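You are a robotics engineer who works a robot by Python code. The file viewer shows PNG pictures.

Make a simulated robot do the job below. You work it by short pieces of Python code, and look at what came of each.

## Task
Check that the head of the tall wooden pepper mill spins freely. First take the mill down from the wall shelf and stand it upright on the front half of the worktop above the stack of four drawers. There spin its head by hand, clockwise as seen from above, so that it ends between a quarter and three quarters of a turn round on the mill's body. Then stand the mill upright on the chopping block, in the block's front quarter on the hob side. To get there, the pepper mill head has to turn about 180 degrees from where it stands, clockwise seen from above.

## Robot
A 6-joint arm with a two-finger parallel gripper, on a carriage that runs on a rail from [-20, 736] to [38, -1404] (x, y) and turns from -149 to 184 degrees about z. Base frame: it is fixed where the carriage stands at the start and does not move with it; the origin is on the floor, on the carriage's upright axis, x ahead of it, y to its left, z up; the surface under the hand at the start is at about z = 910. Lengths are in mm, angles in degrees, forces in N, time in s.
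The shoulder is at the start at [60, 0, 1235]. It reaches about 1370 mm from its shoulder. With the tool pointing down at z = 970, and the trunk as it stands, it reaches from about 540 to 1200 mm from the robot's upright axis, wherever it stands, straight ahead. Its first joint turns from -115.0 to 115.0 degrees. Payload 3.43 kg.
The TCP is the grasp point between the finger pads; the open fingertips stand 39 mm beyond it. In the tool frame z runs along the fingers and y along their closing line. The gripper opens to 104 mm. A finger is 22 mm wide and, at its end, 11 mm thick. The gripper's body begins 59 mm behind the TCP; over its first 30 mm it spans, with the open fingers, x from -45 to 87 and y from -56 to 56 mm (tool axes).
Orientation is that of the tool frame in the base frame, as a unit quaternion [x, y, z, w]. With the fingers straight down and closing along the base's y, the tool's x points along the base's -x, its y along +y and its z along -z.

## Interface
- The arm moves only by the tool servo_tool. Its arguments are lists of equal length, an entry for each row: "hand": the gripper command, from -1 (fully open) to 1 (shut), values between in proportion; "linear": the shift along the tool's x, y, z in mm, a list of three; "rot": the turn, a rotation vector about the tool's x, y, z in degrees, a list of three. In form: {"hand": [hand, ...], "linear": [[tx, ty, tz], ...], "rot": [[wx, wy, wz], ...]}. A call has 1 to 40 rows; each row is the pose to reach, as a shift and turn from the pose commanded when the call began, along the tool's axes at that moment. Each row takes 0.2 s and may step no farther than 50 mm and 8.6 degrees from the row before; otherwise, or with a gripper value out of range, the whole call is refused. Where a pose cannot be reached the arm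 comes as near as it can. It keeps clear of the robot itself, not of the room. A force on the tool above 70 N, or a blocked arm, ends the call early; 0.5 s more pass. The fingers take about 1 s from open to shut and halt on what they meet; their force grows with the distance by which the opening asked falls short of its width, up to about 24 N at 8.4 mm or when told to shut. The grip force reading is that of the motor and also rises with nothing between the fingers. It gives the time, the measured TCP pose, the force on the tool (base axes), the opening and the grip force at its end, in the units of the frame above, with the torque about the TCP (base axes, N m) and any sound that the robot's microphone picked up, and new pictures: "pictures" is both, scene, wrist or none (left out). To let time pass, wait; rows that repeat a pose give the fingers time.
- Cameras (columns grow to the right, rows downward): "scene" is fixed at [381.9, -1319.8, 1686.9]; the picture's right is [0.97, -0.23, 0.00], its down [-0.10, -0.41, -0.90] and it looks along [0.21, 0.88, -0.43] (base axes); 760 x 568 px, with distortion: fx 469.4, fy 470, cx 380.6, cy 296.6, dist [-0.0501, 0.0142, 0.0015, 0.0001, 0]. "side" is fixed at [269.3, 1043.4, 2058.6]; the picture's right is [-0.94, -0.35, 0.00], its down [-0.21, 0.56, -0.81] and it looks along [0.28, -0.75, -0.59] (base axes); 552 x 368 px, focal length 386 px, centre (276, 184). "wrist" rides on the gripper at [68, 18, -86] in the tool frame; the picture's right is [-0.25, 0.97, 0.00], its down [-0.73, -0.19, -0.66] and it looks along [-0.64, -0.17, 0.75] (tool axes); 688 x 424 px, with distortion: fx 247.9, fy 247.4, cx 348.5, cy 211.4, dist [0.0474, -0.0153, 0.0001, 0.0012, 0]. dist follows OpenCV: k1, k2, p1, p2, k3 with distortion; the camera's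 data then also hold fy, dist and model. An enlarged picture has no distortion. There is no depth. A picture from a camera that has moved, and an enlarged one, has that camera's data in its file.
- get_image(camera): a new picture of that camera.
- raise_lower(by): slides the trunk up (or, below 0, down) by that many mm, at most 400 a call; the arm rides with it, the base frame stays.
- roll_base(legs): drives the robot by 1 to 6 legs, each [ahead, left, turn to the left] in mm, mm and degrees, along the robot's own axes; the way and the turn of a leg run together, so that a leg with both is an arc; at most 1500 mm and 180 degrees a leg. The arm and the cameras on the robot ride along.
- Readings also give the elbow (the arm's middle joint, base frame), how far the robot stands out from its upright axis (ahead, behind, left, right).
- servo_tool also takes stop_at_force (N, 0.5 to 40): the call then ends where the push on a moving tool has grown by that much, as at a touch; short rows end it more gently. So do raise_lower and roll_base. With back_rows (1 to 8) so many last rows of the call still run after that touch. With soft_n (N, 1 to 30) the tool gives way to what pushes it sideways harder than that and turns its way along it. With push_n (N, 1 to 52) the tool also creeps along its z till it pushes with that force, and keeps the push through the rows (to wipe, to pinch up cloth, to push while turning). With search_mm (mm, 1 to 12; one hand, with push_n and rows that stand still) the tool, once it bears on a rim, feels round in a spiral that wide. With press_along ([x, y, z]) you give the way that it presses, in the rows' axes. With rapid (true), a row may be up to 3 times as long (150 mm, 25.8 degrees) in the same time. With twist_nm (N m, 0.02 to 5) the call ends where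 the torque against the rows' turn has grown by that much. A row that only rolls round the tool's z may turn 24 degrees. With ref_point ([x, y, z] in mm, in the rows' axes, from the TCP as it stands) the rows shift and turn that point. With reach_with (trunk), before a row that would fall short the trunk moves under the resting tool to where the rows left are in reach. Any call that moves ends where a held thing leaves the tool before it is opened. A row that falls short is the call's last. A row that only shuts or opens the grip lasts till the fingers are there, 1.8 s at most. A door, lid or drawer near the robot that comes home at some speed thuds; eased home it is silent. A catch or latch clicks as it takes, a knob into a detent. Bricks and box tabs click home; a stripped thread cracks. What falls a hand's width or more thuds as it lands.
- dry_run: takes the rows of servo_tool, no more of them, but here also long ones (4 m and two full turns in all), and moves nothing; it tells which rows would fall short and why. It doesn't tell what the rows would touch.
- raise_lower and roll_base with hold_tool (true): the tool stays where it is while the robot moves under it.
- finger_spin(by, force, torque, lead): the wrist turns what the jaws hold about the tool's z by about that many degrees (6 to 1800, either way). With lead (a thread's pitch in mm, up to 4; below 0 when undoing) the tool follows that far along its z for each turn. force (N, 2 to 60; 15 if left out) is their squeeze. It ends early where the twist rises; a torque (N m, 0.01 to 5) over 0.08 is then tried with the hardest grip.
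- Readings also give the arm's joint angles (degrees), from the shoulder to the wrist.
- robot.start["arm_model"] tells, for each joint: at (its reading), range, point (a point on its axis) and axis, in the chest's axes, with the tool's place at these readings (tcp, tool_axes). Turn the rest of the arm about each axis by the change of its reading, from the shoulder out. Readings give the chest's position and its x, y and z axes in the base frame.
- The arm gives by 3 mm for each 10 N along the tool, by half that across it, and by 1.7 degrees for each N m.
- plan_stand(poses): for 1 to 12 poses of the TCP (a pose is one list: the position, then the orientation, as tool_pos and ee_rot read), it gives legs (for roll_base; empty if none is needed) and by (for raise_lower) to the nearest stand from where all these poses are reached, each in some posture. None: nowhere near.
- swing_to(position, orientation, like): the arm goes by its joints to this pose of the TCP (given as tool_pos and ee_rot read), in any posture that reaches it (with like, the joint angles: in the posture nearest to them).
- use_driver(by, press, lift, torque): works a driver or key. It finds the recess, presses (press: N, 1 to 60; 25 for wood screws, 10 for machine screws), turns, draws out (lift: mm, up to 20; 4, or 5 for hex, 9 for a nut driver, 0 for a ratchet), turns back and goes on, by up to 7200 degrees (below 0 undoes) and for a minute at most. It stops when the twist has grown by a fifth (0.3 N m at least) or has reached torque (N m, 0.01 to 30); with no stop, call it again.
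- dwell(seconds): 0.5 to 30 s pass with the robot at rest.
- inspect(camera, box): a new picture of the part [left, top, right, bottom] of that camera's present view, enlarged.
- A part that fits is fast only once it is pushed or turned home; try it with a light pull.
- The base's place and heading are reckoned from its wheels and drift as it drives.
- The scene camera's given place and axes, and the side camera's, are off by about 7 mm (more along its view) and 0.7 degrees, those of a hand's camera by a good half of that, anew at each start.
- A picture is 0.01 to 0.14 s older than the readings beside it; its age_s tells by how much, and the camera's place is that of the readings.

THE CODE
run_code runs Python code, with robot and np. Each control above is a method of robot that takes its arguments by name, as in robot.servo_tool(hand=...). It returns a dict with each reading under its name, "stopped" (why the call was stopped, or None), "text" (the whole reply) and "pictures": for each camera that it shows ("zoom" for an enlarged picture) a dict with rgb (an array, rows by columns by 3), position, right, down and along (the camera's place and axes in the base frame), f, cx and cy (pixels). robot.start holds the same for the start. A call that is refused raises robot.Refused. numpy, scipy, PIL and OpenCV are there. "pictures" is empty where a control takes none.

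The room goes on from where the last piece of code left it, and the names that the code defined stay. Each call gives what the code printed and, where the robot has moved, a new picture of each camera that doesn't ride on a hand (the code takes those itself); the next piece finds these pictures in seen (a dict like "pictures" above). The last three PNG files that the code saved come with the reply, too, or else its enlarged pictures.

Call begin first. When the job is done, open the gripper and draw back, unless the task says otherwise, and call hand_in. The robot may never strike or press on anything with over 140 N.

Request:
begin()

```text
The code runs in /workdir/runs/start0.
time_s: 0.0
tool_pos: [575.7, -46.4, 1653.1]
ee_rot: [0.0, 1.0, 0.001, 0.0]
wrist_force: [0.3, 0.2, 0.5]
ft_torque: [0.0, -0.02, 0.0]
grip_width: 103.9
grasp_force: 0.0
joint angles: [5.2, 1.0, 0.0, 101.8, 0.0, 77.2, -5.2]
elbow: [116.4, -5.2, 1921.7]
trunk travel left (down, up): [-850.0, 140.0]
robot x, y, heading: [3.1, 1.2, 0.2]
stands out: [625.0, 266.0, 969.0, 1637.0]
chest position: [-0.0, -0.1, 1234.9]
chest axes: [[1.0, 0.0, 0.0], [0.0, 1.0, 0.0], [0.0, 0.0, 1.0]]
at 0 s; pictures: scene, side
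```

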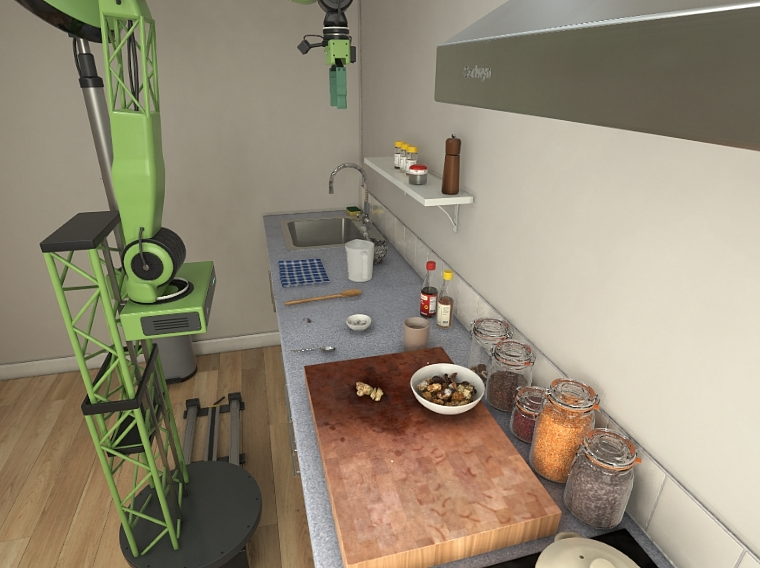

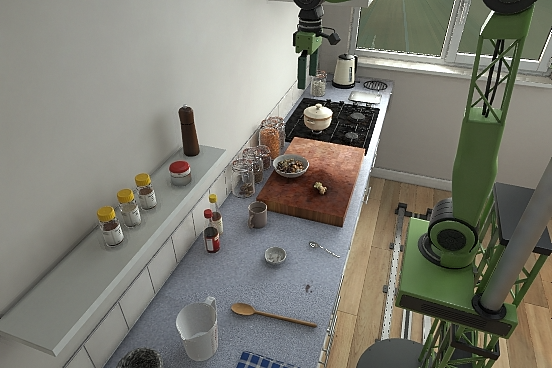

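```python
import json
s=robot.start
for k,v in s.items():
    if k!='pictures': print(k, v)
for k,p in s['pictures'].items():
    print(k,{a:b for a,b in p.items() if a!='rgb'})
from PIL import Image
w=robot.get_image(camera='wrist')
print(w['text'])
p=w['pictures']['wrist']
print({a:b for a,b in p.items() if a!='rgb'})
Image.fromarray(p['rgb']).resize((1376,848),Image.LANCZOS).save('w.png')
z=robot.inspect(camera='scene',box=[400,120,500,220]);Image.fromarray(z['pictures']['zoom']['rgb']).save('z1.png')
print({a:b for a,b in z['pictures']['zoom'].items() if a!='rgb'})
z=robot.inspect(camera='side',box=[150,95,240,185]);Image.fromarray(z['pictures']['zoom']['rgb']).save('z2.png')
```

```text
stopped None
text time_s: 0.0
tool_pos: [575.7, -46.4, 1653.1]
ee_rot: [0.0, 1.0, 0.001, 0.0]
wrist_force: [0.3, 0.2, 0.5]
ft_torque: [0.0, -0.02, 0.0]
grip_width: 103.9
grasp_force: 0.0
joint angles: [5.2, 1.0, 0.0, 101.8, 0.0, 77.2, -5.2]
elbow: [116.4, -5.2, 1921.7]
trunk travel left (down, up): [-850.0, 140.0]
robot x, y, heading: [3.1, 1.2, 0.2]
stands out: [625.0, 266.0, 969.0, 1637.0]
chest position: [-0.0, -0.1, 1234.9]
chest axes: [[1.0, 0.0, 0.0], [0.0, 1.0, 0.0], [0.0, 0.0, 1.0]]
time_s 0.0
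tool_pos [575.7, -46.4, 1653.1]
ee_rot [0.0, 1.0, 0.001, 0.0]
wrist_force [0.3, 0.2, 0.5]
ft_torque [0.0, -0.02, 0.0]
grip_width 103.9
grasp_force 0.0
joint angles [5.2, 1.0, 0.0, 101.8, 0.0, 77.2, -5.2]
elbow [116.4, -5.2, 1921.7]
trunk travel left (down, up) [-850.0, 140.0]
robot x, y, heading [3.1, 1.2, 0.2]
stands out [625.0, 266.0, 969.0, 1637.0]
chest position [-0.0, -0.1, 1234.9]
chest axes [[1.0, 0.0, 0.0], [0.0, 1.0, 0.0], [0.0, 0.0, 1.0]]
arm_model {'at': [5.25, 1.0, 0.0, 101.77, 0.0, 77.23, -5.25], 'range': [[-112.0, 112.0], [-18.0, 155.0], [0.0, 0.0], [2.0, 147.0], [-164.0, 164.0], [-115.0, 115.0], [-172.0, 172.0]], 'point': [[60.0, 0.0, -100.0], [60.0, 0.0, 0.0], [63.6, -0.3, 207.0], [118.2, -5.3, 689.1], [271.4, -19.4, 701.8], [575.2, -47.3, 632.7], [575.2, -47.3, 562.7]], 'axis': [[0.0, 0.0, -1.0], [0.0915, 0.9958, 0.0], [0.0, 0.0, 0.0], [0.0915, 0.9958, 0.0], [0.9712, -0.0892, -0.221], [0.0915, 0.9958, 0.0], [0.0, -0.0001, -1.0]], 'slides': [False, False, False, False, False, False, False], 'tcp': [575.2, -47.3, 418.2], 'tool_axes': [[-1.0, 0.0, 0.0], [0.0, 1.0, -0.0001], [0.0, -0.0001, -1.0]]}
scene {'position': array([  381.9, -1319.8,  1686.9]), 'right': array([ 0.9737, -0.2279,  0.    ]), 'down': array([-0.0971, -0.4146, -0.9048]), 'along': array([ 0.2062,  0.881 , -0.4258]), 'f': 469.4, 'cx': 380.6, 'cy': 296.6, 'fy': 470.0, 'dist': array([-0.0501,  0.0142,  0.0015,  0.0001,  0.    ]), 'model': 'radial', 'age_s': 0.035}
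wrist {'position': array([ 506.8,  -30. , 1739. ]), 'right': array([ 0.2524,  0.9676, -0.    ]), 'down': array([ 0.7295, -0.1903,  0.657 ]), 'along': array([ 0.6357, -0.1659, -0.7539]), 'f': 247.9, 'cx': 348.5, 'cy': 211.4, 'fy': 247.4, 'dist': array([ 0.0474, -0.0153,  0.0001,  0.0012,  0.    ]), 'model': 'radial', 'age_s': 0.038}
side {'position': array([ 269.3, 1043.4, 2058.6]), 'right': array([-0.9373, -0.3484,  0.    ]), 'down': array([-0.2066,  0.5559, -0.8052]), 'along': array([ 0.2805, -0.7547, -0.593 ]), 'f': 386.1, 'cx': 276.0, 'cy': 184.0, 'age_s': 0.047}
taken
{'position': array([ 506.8,  -30. , 1739. ]), 'right': array([ 0.2524,  0.9676, -0.    ]), 'down': array([ 0.7295, -0.1903,  0.657 ]), 'along': array([ 0.6357, -0.1659, -0.7539]), 'f': 247.9, 'cx': 348.5, 'cy': 211.4, 'fy': 247.4, 'dist': array([ 0.0474, -0.0153,  0.0001,  0.0012,  0.    ]), 'model': 'radial', 'age_s': 0.038}
{'position': array([  381.9, -1319.8,  1686.9]), 'right': array([ 0.9737, -0.2279,  0.    ]), 'down': array([-0.0971, -0.4146, -0.9048]), 'along': array([ 0.2062,  0.881 , -0.4258]), 'f': 2621.3, 'cx': -11.5, 'cy': 996.5, 'age_s': 0.035}
at 0 s; pictures: w.png, z1.png, z2.png
```

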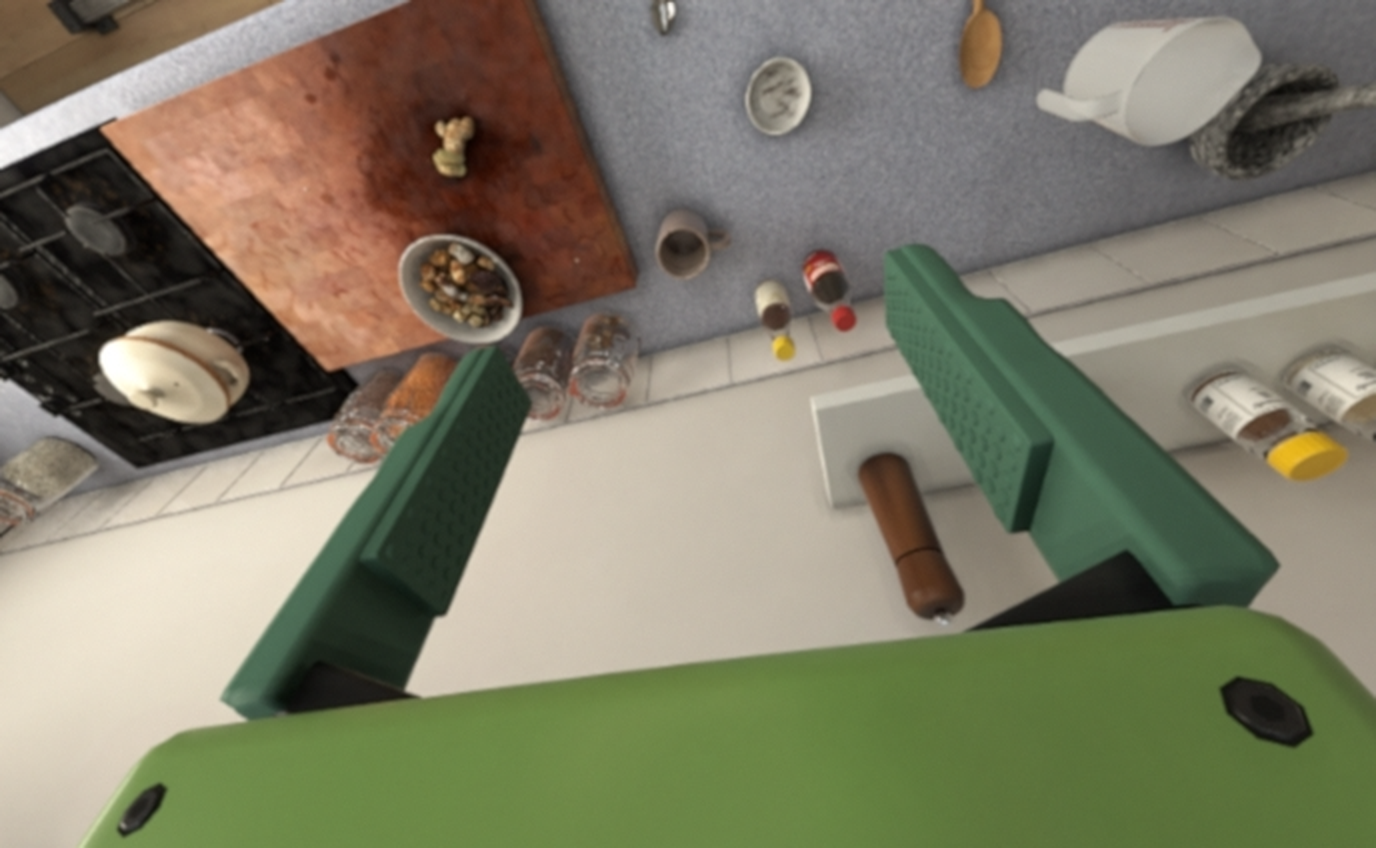

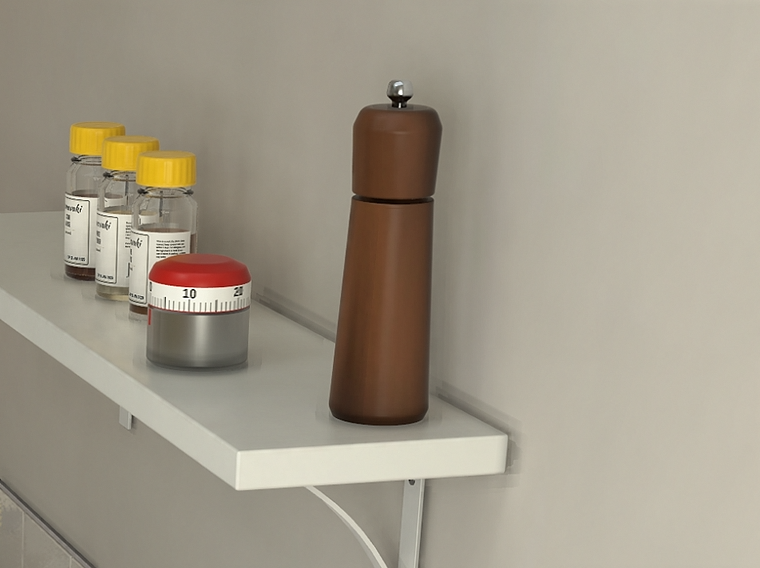

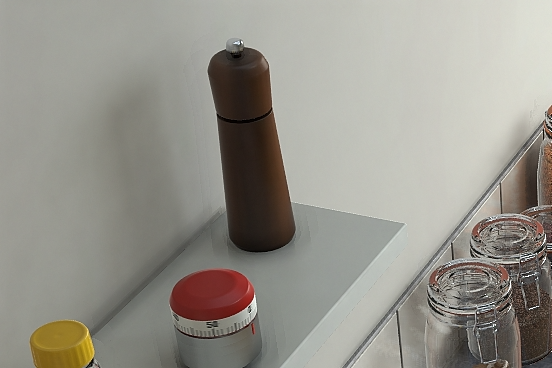

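```python
import cv2
from scipy.spatial.transform import Rotation as Rot
np.set_printoptions(precision=1,suppress=True)
def ray(c,u,v):
    f=c['f'];fy=c.get('fy',f)
    if 'dist' in c and c['dist'] is not None:
        K=np.array([[f,0,c['cx']],[0,fy,c['cy']],[0,0,1.]])
        x,y=cv2.undistortPoints(np.array([[[u,v]]],float),K,np.array(c['dist'],float))[0,0]
    else: x,y=(u-c['cx'])/f,(v-c['cy'])/fy
    d=x*np.array(c['right'])+y*np.array(c['down'])+np.array(c['along'])
    return np.array(c['position'],float),d/np.linalg.norm(d)
def tri(*rs):
    A=np.zeros((3,3));b=np.zeros(3)
    for o,d in rs:
        M=np.eye(3)-np.outer(d,d);A+=M;b+=M@o
    p=np.linalg.solve(A,b)
    return p,[round(float(np.linalg.norm(np.cross(p-o,d))),1) for o,d in rs]
def onz(r,z): o,d=r; return o+d*(z-o[2])/d[2]
def onx(r,x): o,d=r; return o+d*(x-o[0])/d[0]
def ony(r,y): o,d=r; return o+d*(y-o[1])/d[1]
def proj(c,P):
    q=np.array(P,float)-c['position'];x=q@c['right']/(q@c['along']);y=q@c['down']/(q@c['along'])
    if 'dist' in c:
        k1,k2,p1,p2,k3=c['dist'];r=x*x+y*y;g=1+k1*r+k2*r*r+k3*r**3
        x,y=x*g+2*p1*x*y+p2*(r+2*x*x),y*g+p1*(r+2*y*y)+2*p2*x*y
    return np.array([c['f']*x+c['cx'],c.get('fy',c['f'])*y+c['cy']])
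def zoom(cam,box,name=None):
    c=robot.inspect(camera=cam,box=box)['pictures']['zoom']
    if name: Image.fromarray(c['rgb']).save(name)
    return c
S=s['pictures']['scene'];D=s['pictures']['side'];W0=p
Z1=zoom('scene',[400,120,500,220]);Z2=zoom('side',[150,95,240,185])
print('knob',tri(ray(Z1,400,90),ray(Z2,235,46),ray(W0,941/2,617/2)))
print('knob',tri(ray(Z1,400,90),ray(Z2,235,46)))
print('shelf corner',tri(ray(Z1,238,451),ray(Z2,405,224),ray(W0,817/2,408/2)))
print('shelf back corner',tri(ray(Z1,508,434),ray(W0,832/2,505/2)))
print('block FL',tri(ray(S,304,366),ray(D,346,215)))
print('block F hob',tri(ray(S,348,564),ray(D,365,149),ray(W0,103/2,127/2)))
print('block back sink',tri(ray(S,442,347),ray(W0,634/2,277/2)))
print('block back hob',tri(ray(S,561,513),ray(W0,328/2,370/2)))
for n,uv in dict(frontedge1=(315,567),f2=(283,360),f3=(264,215),spoon=(328,349),spoon2=(292,351),thing=(307,320),dish=(358,325),wsp=(286,303),wsp2=(360,292),mug=(416,347),cloth=(281,288),cloth2=(329,281)).items(): print(n,onz(ray(S,*uv),910))
zoom('scene',[230,250,400,500],'z1.png');zoom('side',[290,120,420,368],'z2.png')
```

```text
knob (array([ 938.9,   70. , 1527.8]), [4.7, 4.3, 5.4])
knob (array([ 937.4,   77.9, 1527.8]), [0.6, 0.6])
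shelf corner (array([ 836.6,   10.3, 1353.1]), [5.6, 3.7, 6.6])
shelf back corner (array([ 987.7,    8.2, 1357.4]), [4.1, 4.1])
block FL (array([ 423.7, -230.2,  975.4]), [0.4, 0.4])
block F hob (array([ 447.1, -822.9,  968.7]), [3.8, 6.0, 8.3])
block back sink (array([ 822.8, -218.4,  972.8]), [0.5, 0.5])
block back hob (array([ 845.2, -816. ,  975.9]), [8.5, 8.5])
frontedge1 [ 391.2 -772.7  910. ]
f2 [367.8 -83.1 910. ]
f3 [ 324.  1611.4  910. ]
spoon [509.  -50.9 910. ]
spoon2 [397.7 -37.3 910. ]
thing [461.9 158.8 910. ]
dish [630.  82. 910.]
wsp [396.5 314.2 910. ]
wsp2 [688.3 348.  910. ]
mug [ 782.  -102.4  910. ]
cloth [383.6 459.6 910. ]
cloth2 [582.7 486.1 910. ]
at 0 s; pictures: z1.png, z2.png
```

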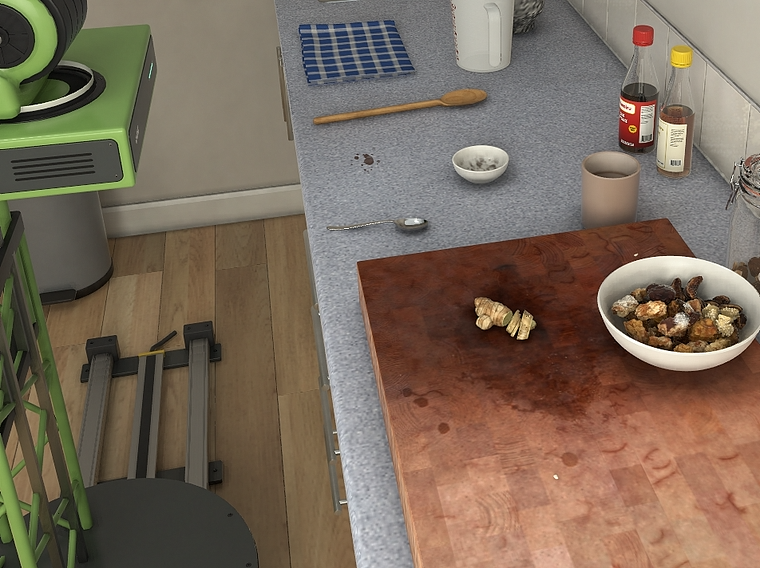

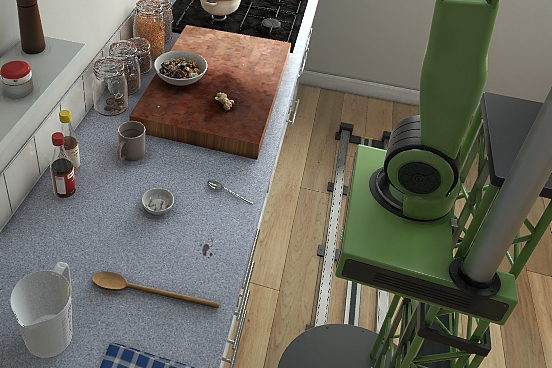

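```python
from scipy.spatial.transform import Slerp
st=dict(robot.start)
HAND=-1.0
def upd(r):
    global st
    if 'tool_pos' in r: st=r
    return r
def cur(): return np.array(st['tool_pos'],float),Rot.from_quat(st['ee_rot'])
def brief(r=None):
    r=r or st
    print({k:r.get(k) for k in ['stopped','time_s','tool_pos','ee_rot','wrist_force','ft_torque','grip_width','grasp_force','joint angles','elbow','chest position']})
    if 'sound' in r.get('text','').lower() or 'heard' in r.get('text','').lower(): print(r['text'])
def rows_for(wps,step=35,rstep=6,hand=None,hold=0):
    p0,R0=cur();pa,Ra=p0,R0;L=[];W=[]
    for pb,Rb in wps:
        pb=pa if pb is None else np.array(pb,float);Rb=Ra if Rb is None else Rb
        rv=(Ra.inv()*Rb).as_rotvec()
        n=max(1,int(np.ceil(max(np.linalg.norm(pb-pa)/step,np.degrees(np.linalg.norm(rv))/rstep))))
        for i in range(1,n+1):
            t=i/n;p=pa+(pb-pa)*t;R=Ra*Rot.from_rotvec(rv*t)
            L.append(R0.inv().apply(p-p0).tolist());W.append((R0.inv()*R).as_rotvec(degrees=True).tolist())
        pa,Ra=pb,Rb
    for i in range(hold): L.append(L[-1]);W.append(W[-1])
    return dict(hand=[HAND if hand is None else hand]*len(L),linear=L,rot=W)
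def move(wps,step=35,rstep=6,hold=0,**kw):
    r=upd(robot.servo_tool(**rows_for(wps,step,rstep,hold=hold),**kw));brief(r);return r
def dry(wps,step=100,rstep=20):
    r=robot.dry_run(**rows_for(wps,step,rstep));print(r['text']);return r
def wrist(name=None,sc=2):
    c=robot.get_image(camera='wrist')['pictures']['wrist']
    if name: Image.fromarray(c['rgb']).resize((688*sc,424*sc),Image.LANCZOS).save(name)
    return c
Rdown=Rot.from_quat([0,1,0,0])
def Rz(a): return Rot.from_euler('z',a,degrees=True)
def Ry(a): return Rot.from_euler('y',a,degrees=True)
wps=[([520,350,1650],Rdown),([120,650,1500],Rz(-15)*Rdown),([80,680,1300],Rz(-15)*Ry(15)*Rdown)]
dry(wps)
```

```text
would fall short: row 3, 4, 5, 6, 7, 8, 9, 10, 11, 12, 13, 14 (row 3: the arm would meet the robot's body; short by 6.0 mm and 0.0 degrees; the last pose is in reach with the trunk moved by 50.0 mm; with reach_with the robot looks for a place from which the rows are in reach)
at 0 s; pictures: scene, side
```

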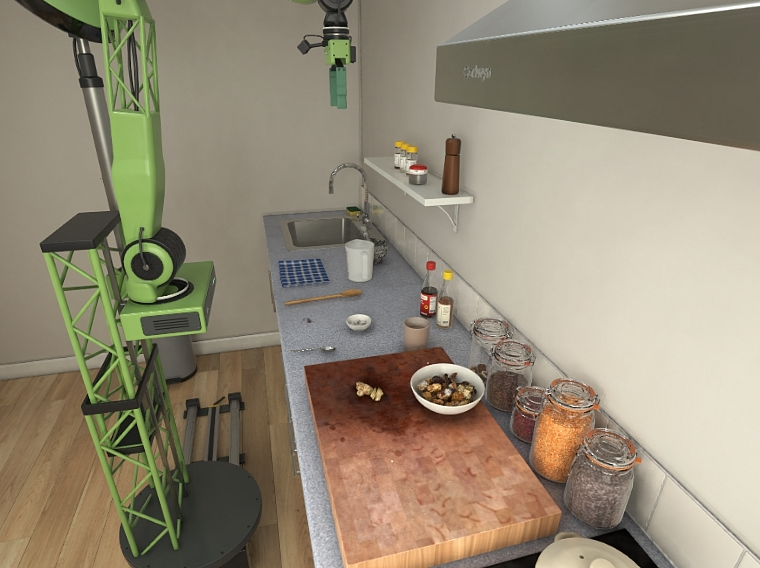

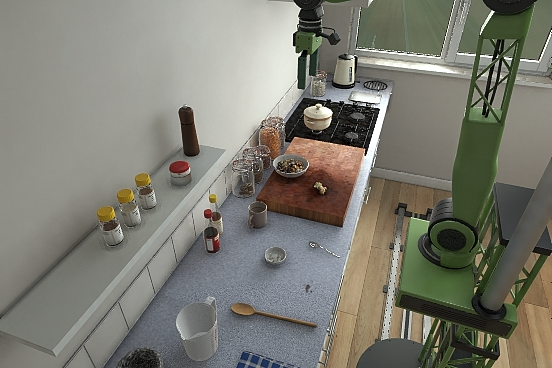

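```python
for wps in [[([700,0,1650],Rdown),([620,450,1600],Rdown),([150,780,1450],Rdown),([80,780,1250],Rz(-15)*Ry(15)*Rdown)],
            [([640,-150,1500],Rdown),([520,-480,1400],Rdown),([120,-720,1300],Rz(30)*Rdown)]]:
    dry(wps)
```

```text
would fall short: row 5, 6, 7, 8, 9, 10, 11, 12, 13, 14, 15, 16 (row 5: the arm would meet the robot's body; short by 38.0 mm and 0.0 degrees; another posture of the arm reaches the last pose; with reach_with the robot looks for a place from which the rows are in reach)
would fall short: row 3, 4, 5, 6, 7, 8, 9, 10, 11 (row 3: the arm would meet the robot's body; short by 17.0 mm and 0.0 degrees; another posture of the arm reaches the last pose; with reach_with the robot looks for a place from which the rows are in reach)
at 0 s; pictures: scene, side
```

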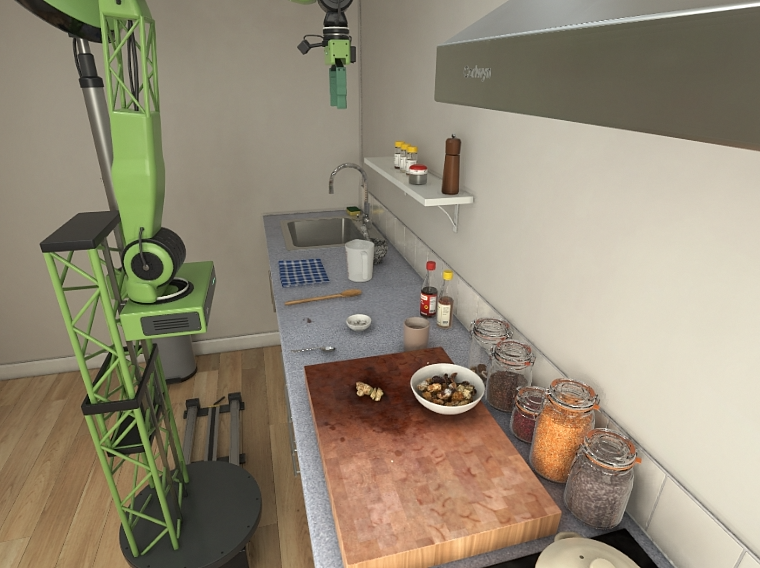

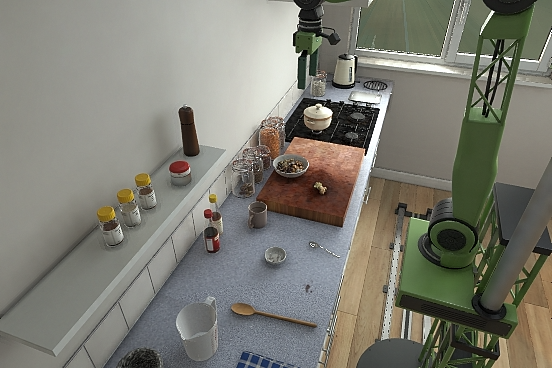

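```python
r=upd(robot.roll_base(legs=[[0,0,85]]));print(r['text'])
p0,R0=cur()
wps=[([60,640,1400],Rz(-15)*Rdown),([60,660,1250],Rz(-15)*Ry(-10)*Rdown)]
dry(wps)
```

```text
time_s: 4.0
tool_pos: [81.0, 571.5, 1653.3]
ee_rot: [-0.687, 0.727, -0.001, 0.001]
wrist_force: [-0.1, 0.5, -0.7]
ft_torque: [0.01, -0.04, 0.0]
grip_width: 103.9
grasp_force: 0.0
joint angles: [5.2, 1.0, 0.0, 101.8, -0.1, 77.2, -5.2]
elbow: [10.8, 118.2, 1924.8]
trunk travel left (down, up): [-850.0, 140.0]
robot x, y, heading: [-0.4, -0.5, 86.9]
stands out: [974.0, 1640.0, 374.0, 273.0]
chest position: [-0.1, -0.1, 1234.9]
chest axes: [[0.0582, 0.9983, 0.0], [-0.9983, 0.0582, -0.0001], [-0.0001, 0.0, 1.0]]
every row is in reach
at 4 s; pictures: scene, side
```

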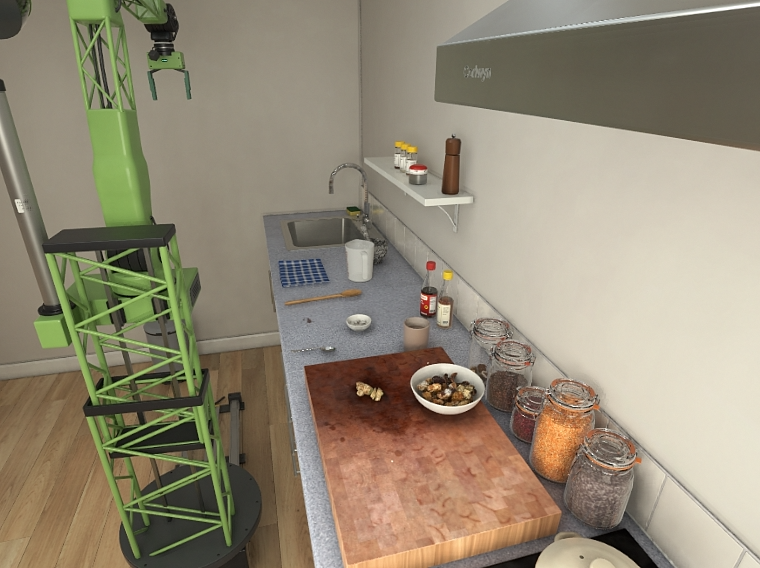

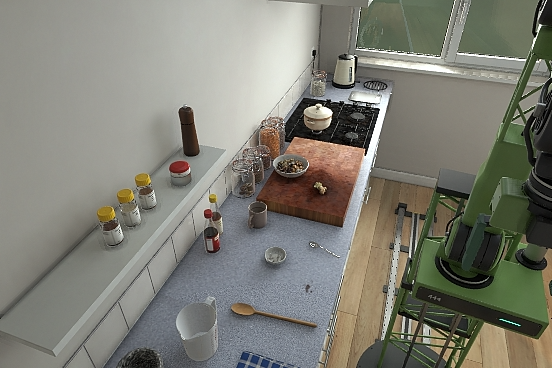

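```python
wps=[([40,640,1400],Rz(-15)*Rdown),([20,660,1150],Rz(-15)*Ry(-10)*Rdown)]
d=dry(wps)
if 'every row' in d['text']:
    move(wps,step=40,rstep=7)
    Wa=wrist('w.png')
```

```text
every row is in reach
{'stopped': None, 'time_s': 8.9, 'tool_pos': [20.9, 661.1, 1148.9], 'ee_rot': [0.13, 0.988, -0.013, 0.083], 'wrist_force': [-0.8, 0.1, 0.3], 'ft_torque': [0.0, -0.04, -0.01], 'grip_width': 103.9, 'grasp_force': 0.0, 'joint angles': [-5.0, 33.8, 0.0, 127.8, -23.9, 23.2, 129.1], 'elbow': [-9.3, 481.1, 1783.3], 'chest position': [-0.1, 0.2, 1234.9]}
at 9 s; pictures: scene, side, w.png
```

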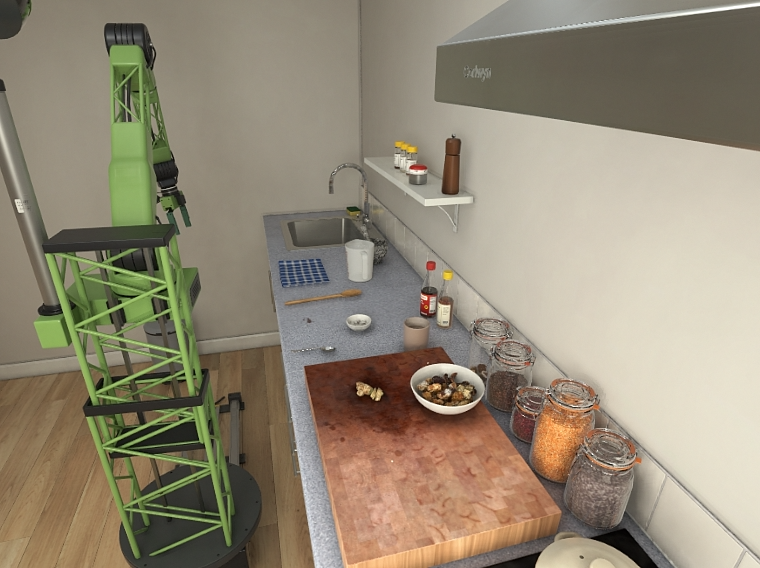

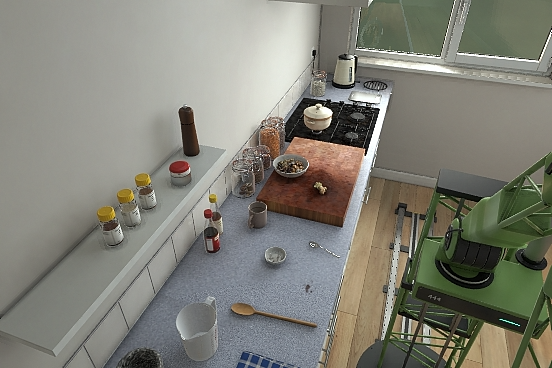

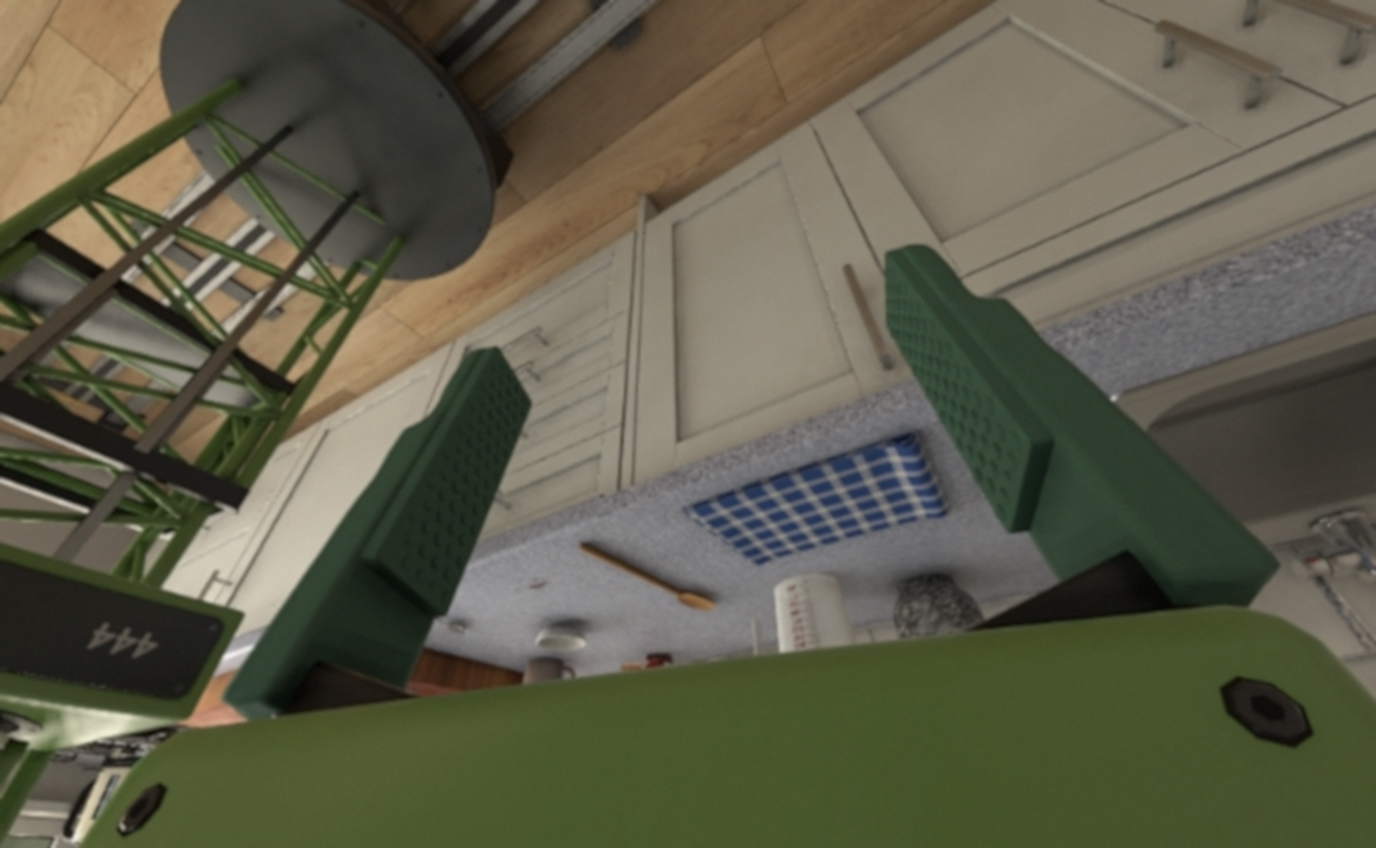

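```python
for uv in [(634,232),(618,490),(463,338),(643,196),(634,488),(812,125),(448,345)]:
    print(uv,onx(ray(Wa,uv[0]/2,uv[1]/2),378))
wps=[([20,640,1150],Rz(-42)*Ry(-18)*Rdown)]
d=dry(wps)
if 'every row' in d['text']:
    move(wps,step=40,rstep=7)
    Wb=wrist('w.png')
```

```text
(634, 232) [378.  348.2 248.9]
(618, 490) [378.  353.7 880.4]
(463, 338) [ 378.  -145.   284.5]
(643, 196) [378.  366.4 114.1]
(634, 488) [378.  378.9 886.1]
(812, 125) [378.  736.8 242.9]
(448, 345) [ 378.  -198.8  277.9]
every row is in reach
{'stopped': None, 'time_s': 10.4, 'tool_pos': [19.4, 637.5, 1151.2], 'ee_rot': [0.356, 0.921, -0.053, 0.15], 'wrist_force': [1.4, -0.6, -1.1], 'ft_torque': [-0.05, 0.01, 0.02], 'grip_width': 103.9, 'grasp_force': 0.0, 'joint angles': [-6.6, 34.7, 0.0, 126.5, -23.8, 33.9, 157.2], 'elbow': [-20.2, 490.4, 1775.5], 'chest position': [0.3, -0.2, 1234.9]}
at 10 s; pictures: scene, side, w.png
```

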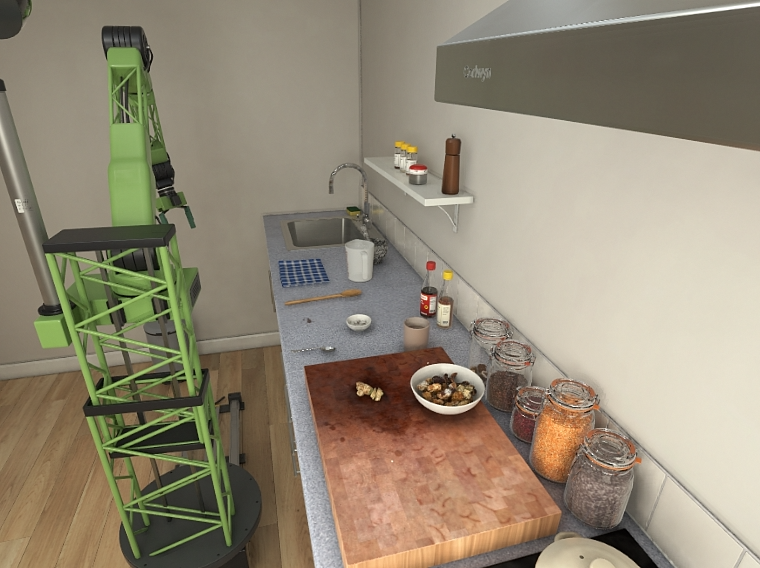

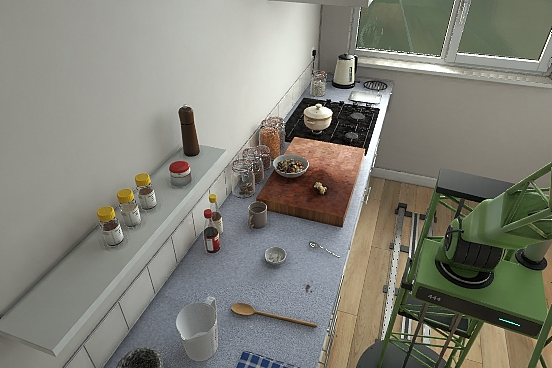

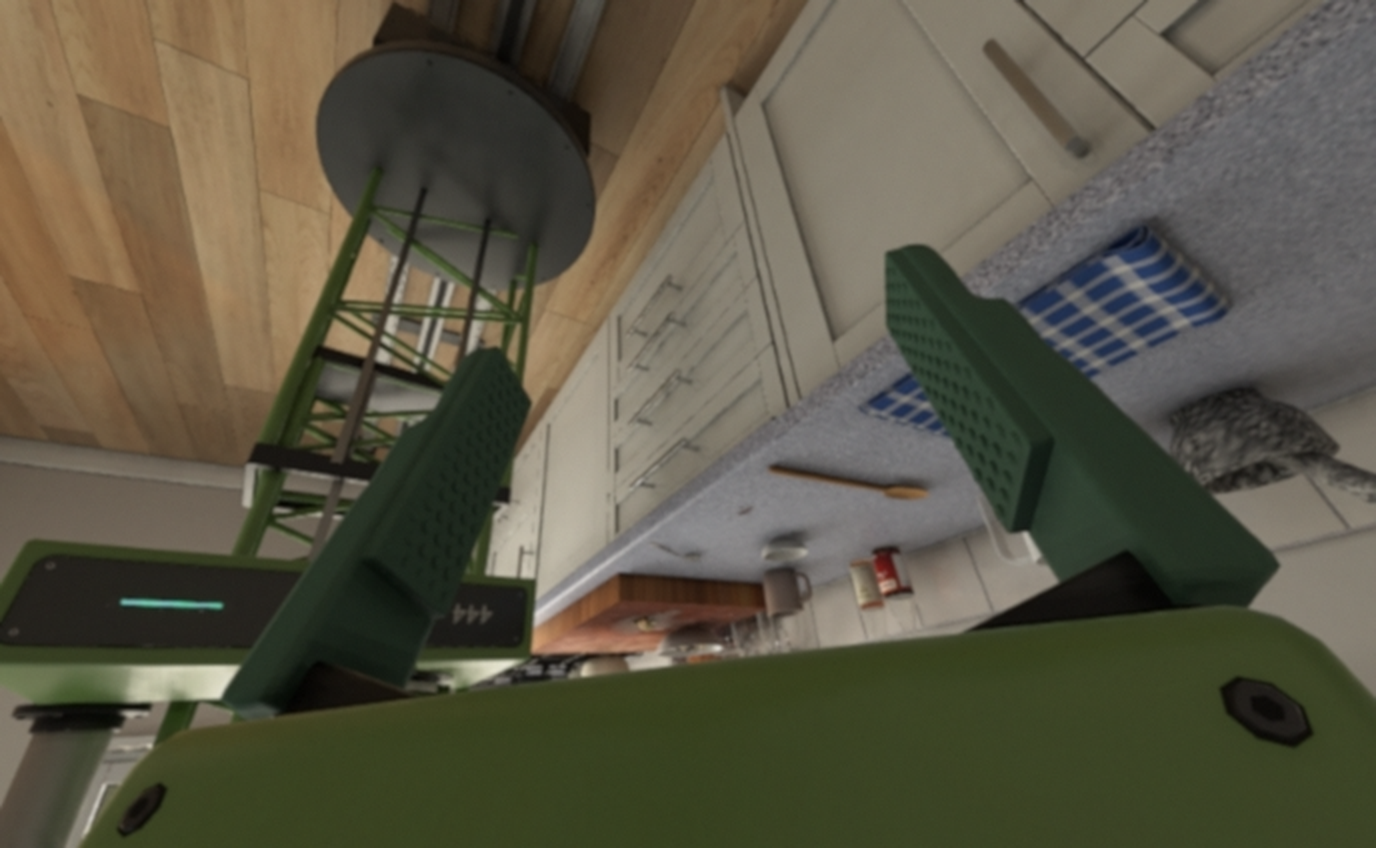

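```python
for uv in [(725,137),(773,415),(610,318),(614,535)]:
    print(uv,onx(ray(Wb,uv[0]/2,uv[1]/2),385))
wps=[([50,620,1400],Rz(20)*Rdown),([81,600,1600],Rz(87)*Rdown)]
d=dry(wps)
if 'every row' in d['text']:
    move(wps,step=40,rstep=7)
    r=upd(robot.roll_base(legs=[[0,0,-86]]));brief();print(r['robot x, y, heading'])
    G1=zoom('scene',[280,10,400,140],'z1.png');G2=zoom('side',[260,0,400,110],'z2.png')
    print(G1['f'],G1['cx'],G1['cy'])
```

```text
(725, 137) [385.  336.  230.5]
(773, 415) [385.  319.6 868. ]
(610, 318) [ 385.  -185.4  269.8]
(614, 535) [ 385.  -162.8  873.5]
every row is in reach
{'stopped': None, 'time_s': 14.8, 'tool_pos': [82.4, 603.1, 1598.9], 'ee_rot': [-0.691, 0.723, 0.001, -0.003], 'wrist_force': [0.5, -0.2, -0.4], 'ft_torque': [0.01, 0.0, 0.01], 'grip_width': 103.9, 'grasp_force': 0.1, 'joint angles': [5.0, 4.3, 0.0, 104.6, 0.3, 71.2, -5.9], 'elbow': [19.2, 157.9, 1920.7], 'chest position': [0.1, 0.1, 1234.9]}
{'stopped': None, 'time_s': 18.6, 'tool_pos': [607.8, -25.1, 1600.0], 'ee_rot': [-0.023, 1.0, 0.003, -0.001], 'wrist_force': [0.7, 0.0, 0.1], 'ft_torque': [0.0, -0.02, -0.04], 'grip_width': 103.9, 'grasp_force': 0.0, 'joint angles': [5.0, 4.4, 0.0, 104.6, 0.4, 71.1, -5.7], 'elbow': [156.2, -2.6, 1918.7], 'chest position': [-0.0, -0.2, 1234.9]}
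[1.7, 2.1, 2.0]
1973.6 554.3 1230.4
at 19 s; pictures: scene, side, z1.png, z2.png
```

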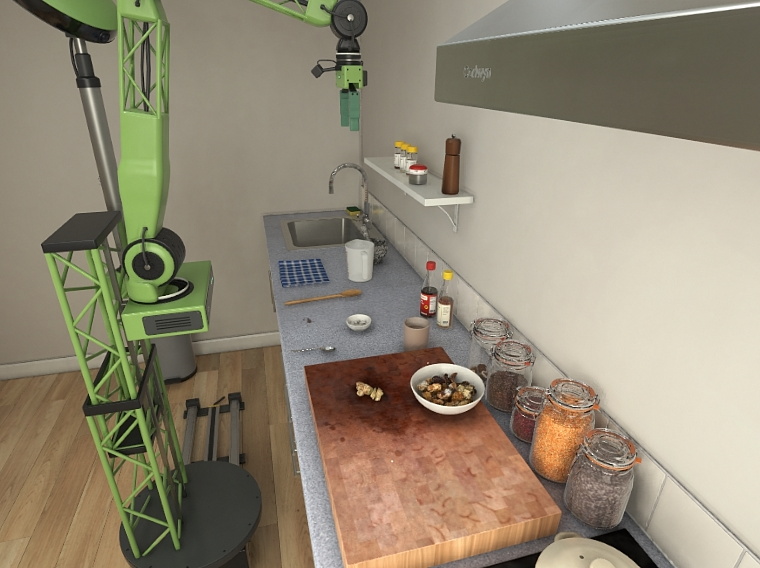

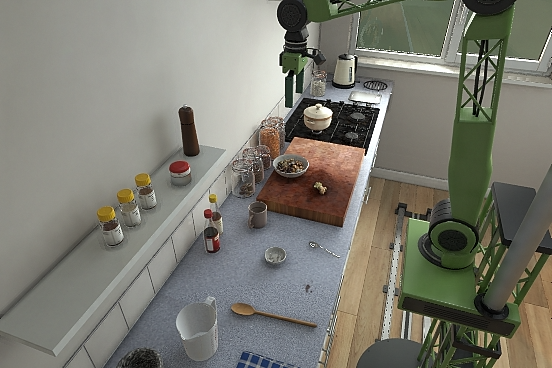

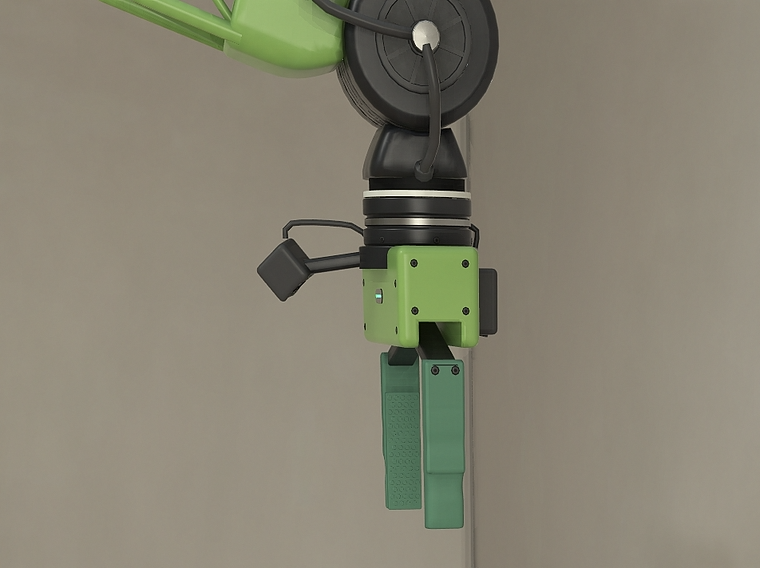

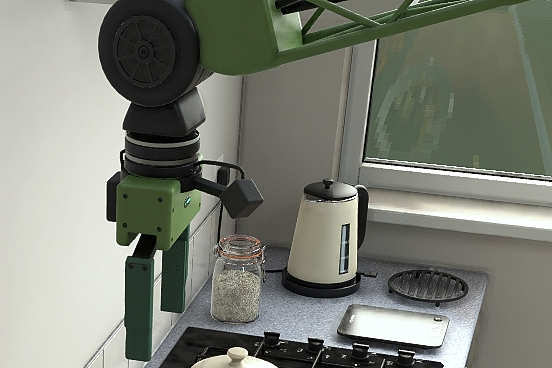

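```python
def grip(h,n=1,**kw):
    global HAND
    HAND=h
    r=upd(robot.servo_tool(hand=[h]*n,linear=[[0,0,0]]*n,rot=[[0,0,0]]*n,**kw));brief(r);return r
grip(0.04,2)
G3=zoom('scene',[280,10,400,140],'z1.png')
p0,R0=cur()
def totool(P): p0,R0=cur(); return R0.inv().apply(P-p0)
for n,uv,y in [('tip near',(444,528),-25-57),('tip far',(404,509),-25+57),('cam outer',(257,270),-7),('cam low',(282,301),-7),('cam top',(290,238),-7),('box',(497,333),-45),('body',(478,346),-25-45)]:
    print(n,totool(ony(ray(G1,*uv),y)))
# mill profile in the scene zoom
kn=np.array([938,75,1528.])
for n,uv in dict(top=(400,80),headtop=(398,108),hL=(353,128),hR=(442,128),hbL=(352,190),hbR=(435,190),btL=(351,201),btR=(433,201),midL=(341,300),midR=(431,300),bL=(329,405),bR=(429,405)).items():
    o,d=ray(Z1,*uv);nrm=kn-o;nrm[2]=0;nrm/=np.linalg.norm(nrm)
    print(n,o+d*((kn-o)@nrm)/(d@nrm))
print('timer',tri(ray(Z1,199,259),ray(Z2,211,288)))
print('hood',tri(ray(S,435,101),ray(D,368,7)))
zoom('side',[250,0,400,40],'z2.png')
Wc=wrist('w.png')
```

```text
{'stopped': None, 'time_s': 19.8, 'tool_pos': [608.3, -24.7, 1599.1], 'ee_rot': [-0.023, 1.0, 0.003, 0.0], 'wrist_force': [-0.5, 0.0, -0.2], 'ft_torque': [0.01, 0.0, 0.02], 'grip_width': 49.9, 'grasp_force': 0.0, 'joint angles': [5.0, 4.4, 0.0, 104.6, 0.3, 71.1, -5.7], 'elbow': [156.2, -2.6, 1918.7], 'chest position': [-0.0, -0.1, 1234.9]}
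tip near [  7.5 -57.2  35.2]
tip far [ 8.1 56.9 35. ]
cam outer [ 100.    22.9 -104.7]
cam low [ 86.1  22.2 -88. ]
cam top [  79.4   22.1 -121.9]
box [-35.7 -21.5 -70.9]
body [-17.9 -45.8 -64.4]
top [ 935.8   75.9 1532.6]
headtop [ 935.7   75.9 1518.3]
hL [ 913.9   84.6 1507.5]
hR [ 958.2   66.9 1508.4]
hbL [ 915.2   84.1 1475.1]
hbR [ 956.9   67.5 1476. ]
btL [ 915.    84.2 1469.2]
btR [ 956.3   67.7 1470.2]
midL [ 912.7   85.1 1415.7]
midR [ 958.8   66.7 1417.1]
bL [ 909.6   86.3 1357.1]
bR [ 961.6   65.6 1358.9]
timer (array([ 878.5,  238.5, 1415. ]), [0.8, 0.8])
hood (array([ 536.8, -876.7, 1666.3]), [1.3, 1.3])
at 20 s; pictures: scene, side, z1.png, z2.png, w.png
```

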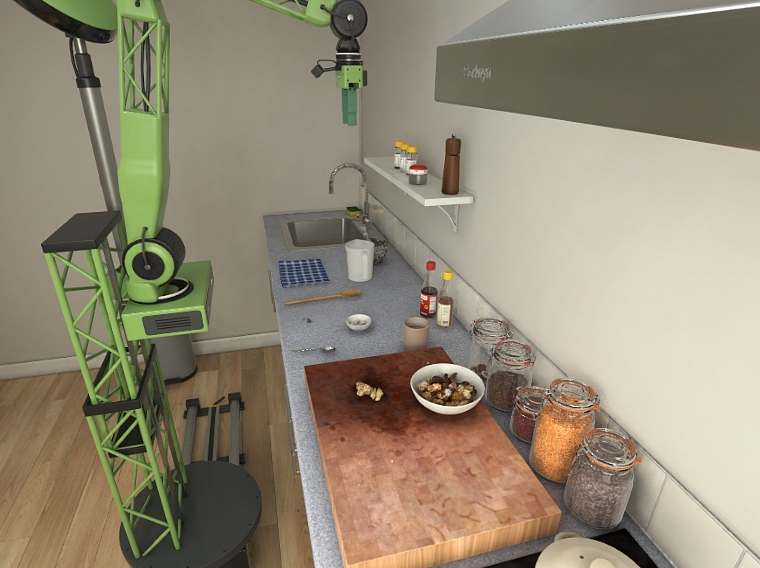

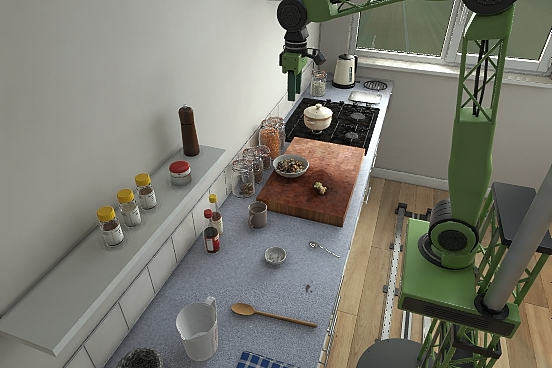

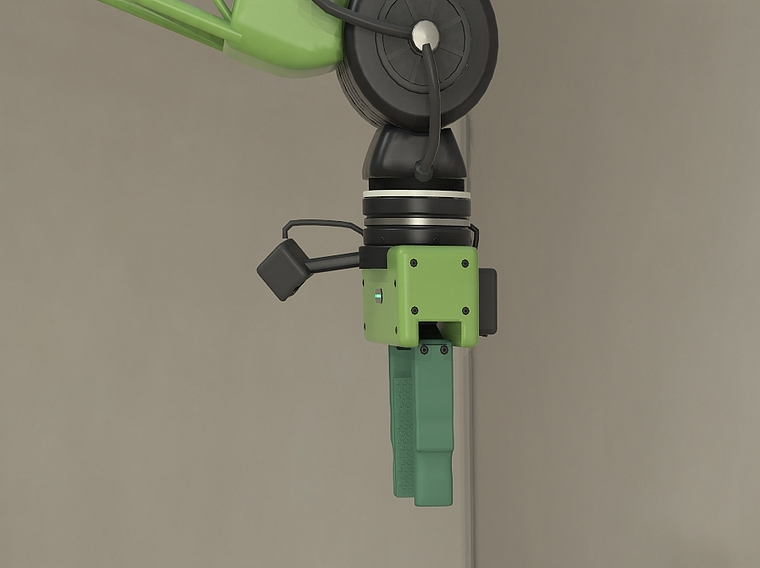

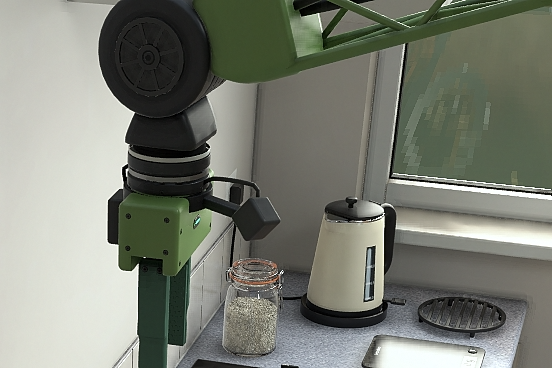

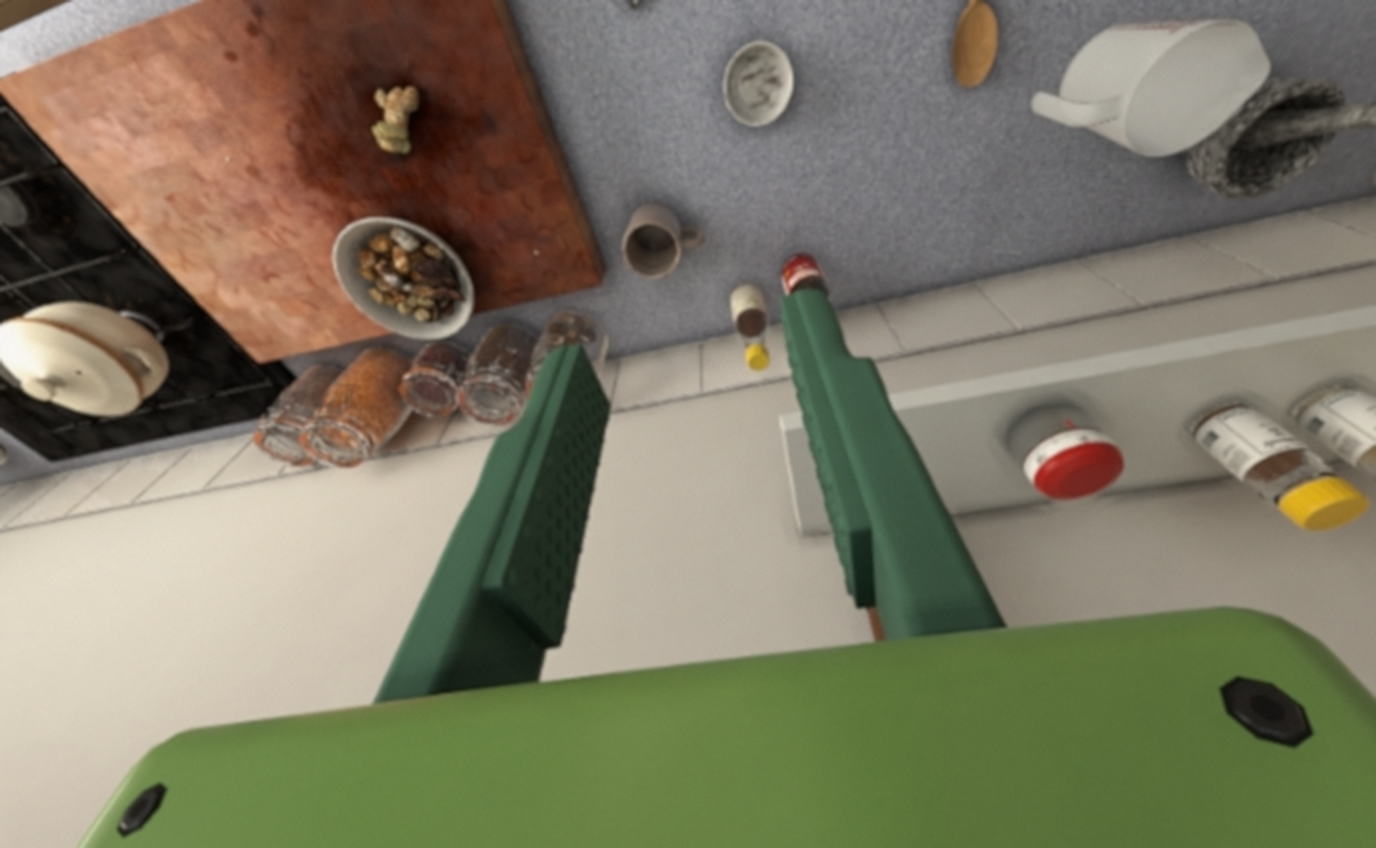

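```python
from scipy.optimize import least_squares
AM=robot.start['arm_model']
IDX=[0,1,3,4,5,6]
def fk(q):
    p=np.array(AM['tcp'],float);R=Rot.from_matrix(np.array(AM['tool_axes']).T)
    for j in reversed(IDX):
        a=np.array(AM['axis'][j],float);a/=np.linalg.norm(a);o=np.array(AM['point'][j],float)
        T=Rot.from_rotvec(a*np.radians(q[j]-AM['at'][j]));p=o+T.apply(p-o);R=T*R
    return p,R
def ik(P,R,chest,head,q0):
    C=Rz(head);Pl=C.inv().apply(np.array(P,float)-np.array(chest,float));Rl=C.inv()*R
    def full(x):
        q=np.zeros(7);q[IDX]=x;return q
    def f(x):
        p,r=fk(full(x));return np.r_[p-Pl,(r.inv()*Rl).as_rotvec()*300]
    o=least_squares(f,np.array(q0,float)[IDX]);return full(o.x),round(o.cost,2)
def Rside(yaw,th): return Rz(yaw)*Ry(-(90-th))*Rdown
q0=[0,25,0,100,0,-20,0]
for cz in (935,1235,1370):
  for th in (15,25):
    print(cz,th,ik([933,75,1428],Rside(2,th),[0,0,cz],2,q0),ik([780,70,1470],Rside(2,th),[0,0,cz],2,q0),ik([545,215,985],Rside(47,th),[10,-370,cz],47,q0))
```

```text
935 15 (array([ -3.6,  14.7,   0. ,  94.5,  40.2,  -5.4, -39.1]), np.float64(0.0)) (array([ -4.7,   1.5,   0. , 106.5,  57.2,  -5.5, -55.9]), np.float64(0.0)) (array([ -0.8,  32.9,   0. , 138.9,   0.9, -66.8,  -0.1]), np.float64(0.0))
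935 25 (array([ -3.6,  15.1,   0. ,  89.4, -17.1,  11. ,  18.3]), np.float64(0.0)) (array([ -4.6,   2.1,   0. , 101.4, -20. ,  12.3,  21.6]), np.float64(0.0)) (array([ -0.8,  29.8,   0. , 136.3,   0.9, -51.1,  -0.2]), np.float64(0.0))
1235 15 (array([ -3.6,  27.4,   0. , 116.2,   5.6, -38.7,  -3.4]), np.float64(0.0)) (array([ -4.7,  15.5,   0. , 131.8,   6.8, -42.5,  -3.8]), np.float64(0.0)) (array([ -0.8,  64.7,   0. , 135.8,   0.8, -95.6,   0.3]), np.float64(0.0))
1235 25 (array([ -3.6,  26. ,   0. , 112.9,   7.9, -24. ,  -5.7]), np.float64(0.0)) (array([ -4.6,  13.8,   0. , 128.2,   9.2, -27.2,  -6.2]), np.float64(0.0)) (array([ -0.8,  60.9,   0. , 135.7,   0.7, -81.6,   0.2]), np.float64(0.0))
1370 15 (array([ -3.6,  37.1,   0. , 120.8,   4.4, -53. ,  -1.7]), np.float64(0.0)) (array([ -4.7,  27.5,   0. , 138.4,   5.2, -61. ,  -1.3]), np.float64(0.0)) (array([  -0.8,   77.4,    0. ,  128.3,    0.8, -100.7,    0.4]), np.float64(0.0))
1370 25 (array([ -3.6,  35. ,   0. , 118.3,   5.2, -38.4,  -2.6]), np.float64(0.0)) (array([ -4.6,  24.6,   0. , 135.6,   5.9, -45.3,  -2.2]), np.float64(0.0)) (array([ -0.8,  73.9,   0. , 129.2,   0.7, -88. ,   0.3]), np.float64(0.0))
at 20 s; pictures: none, as the robot has not moved
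```

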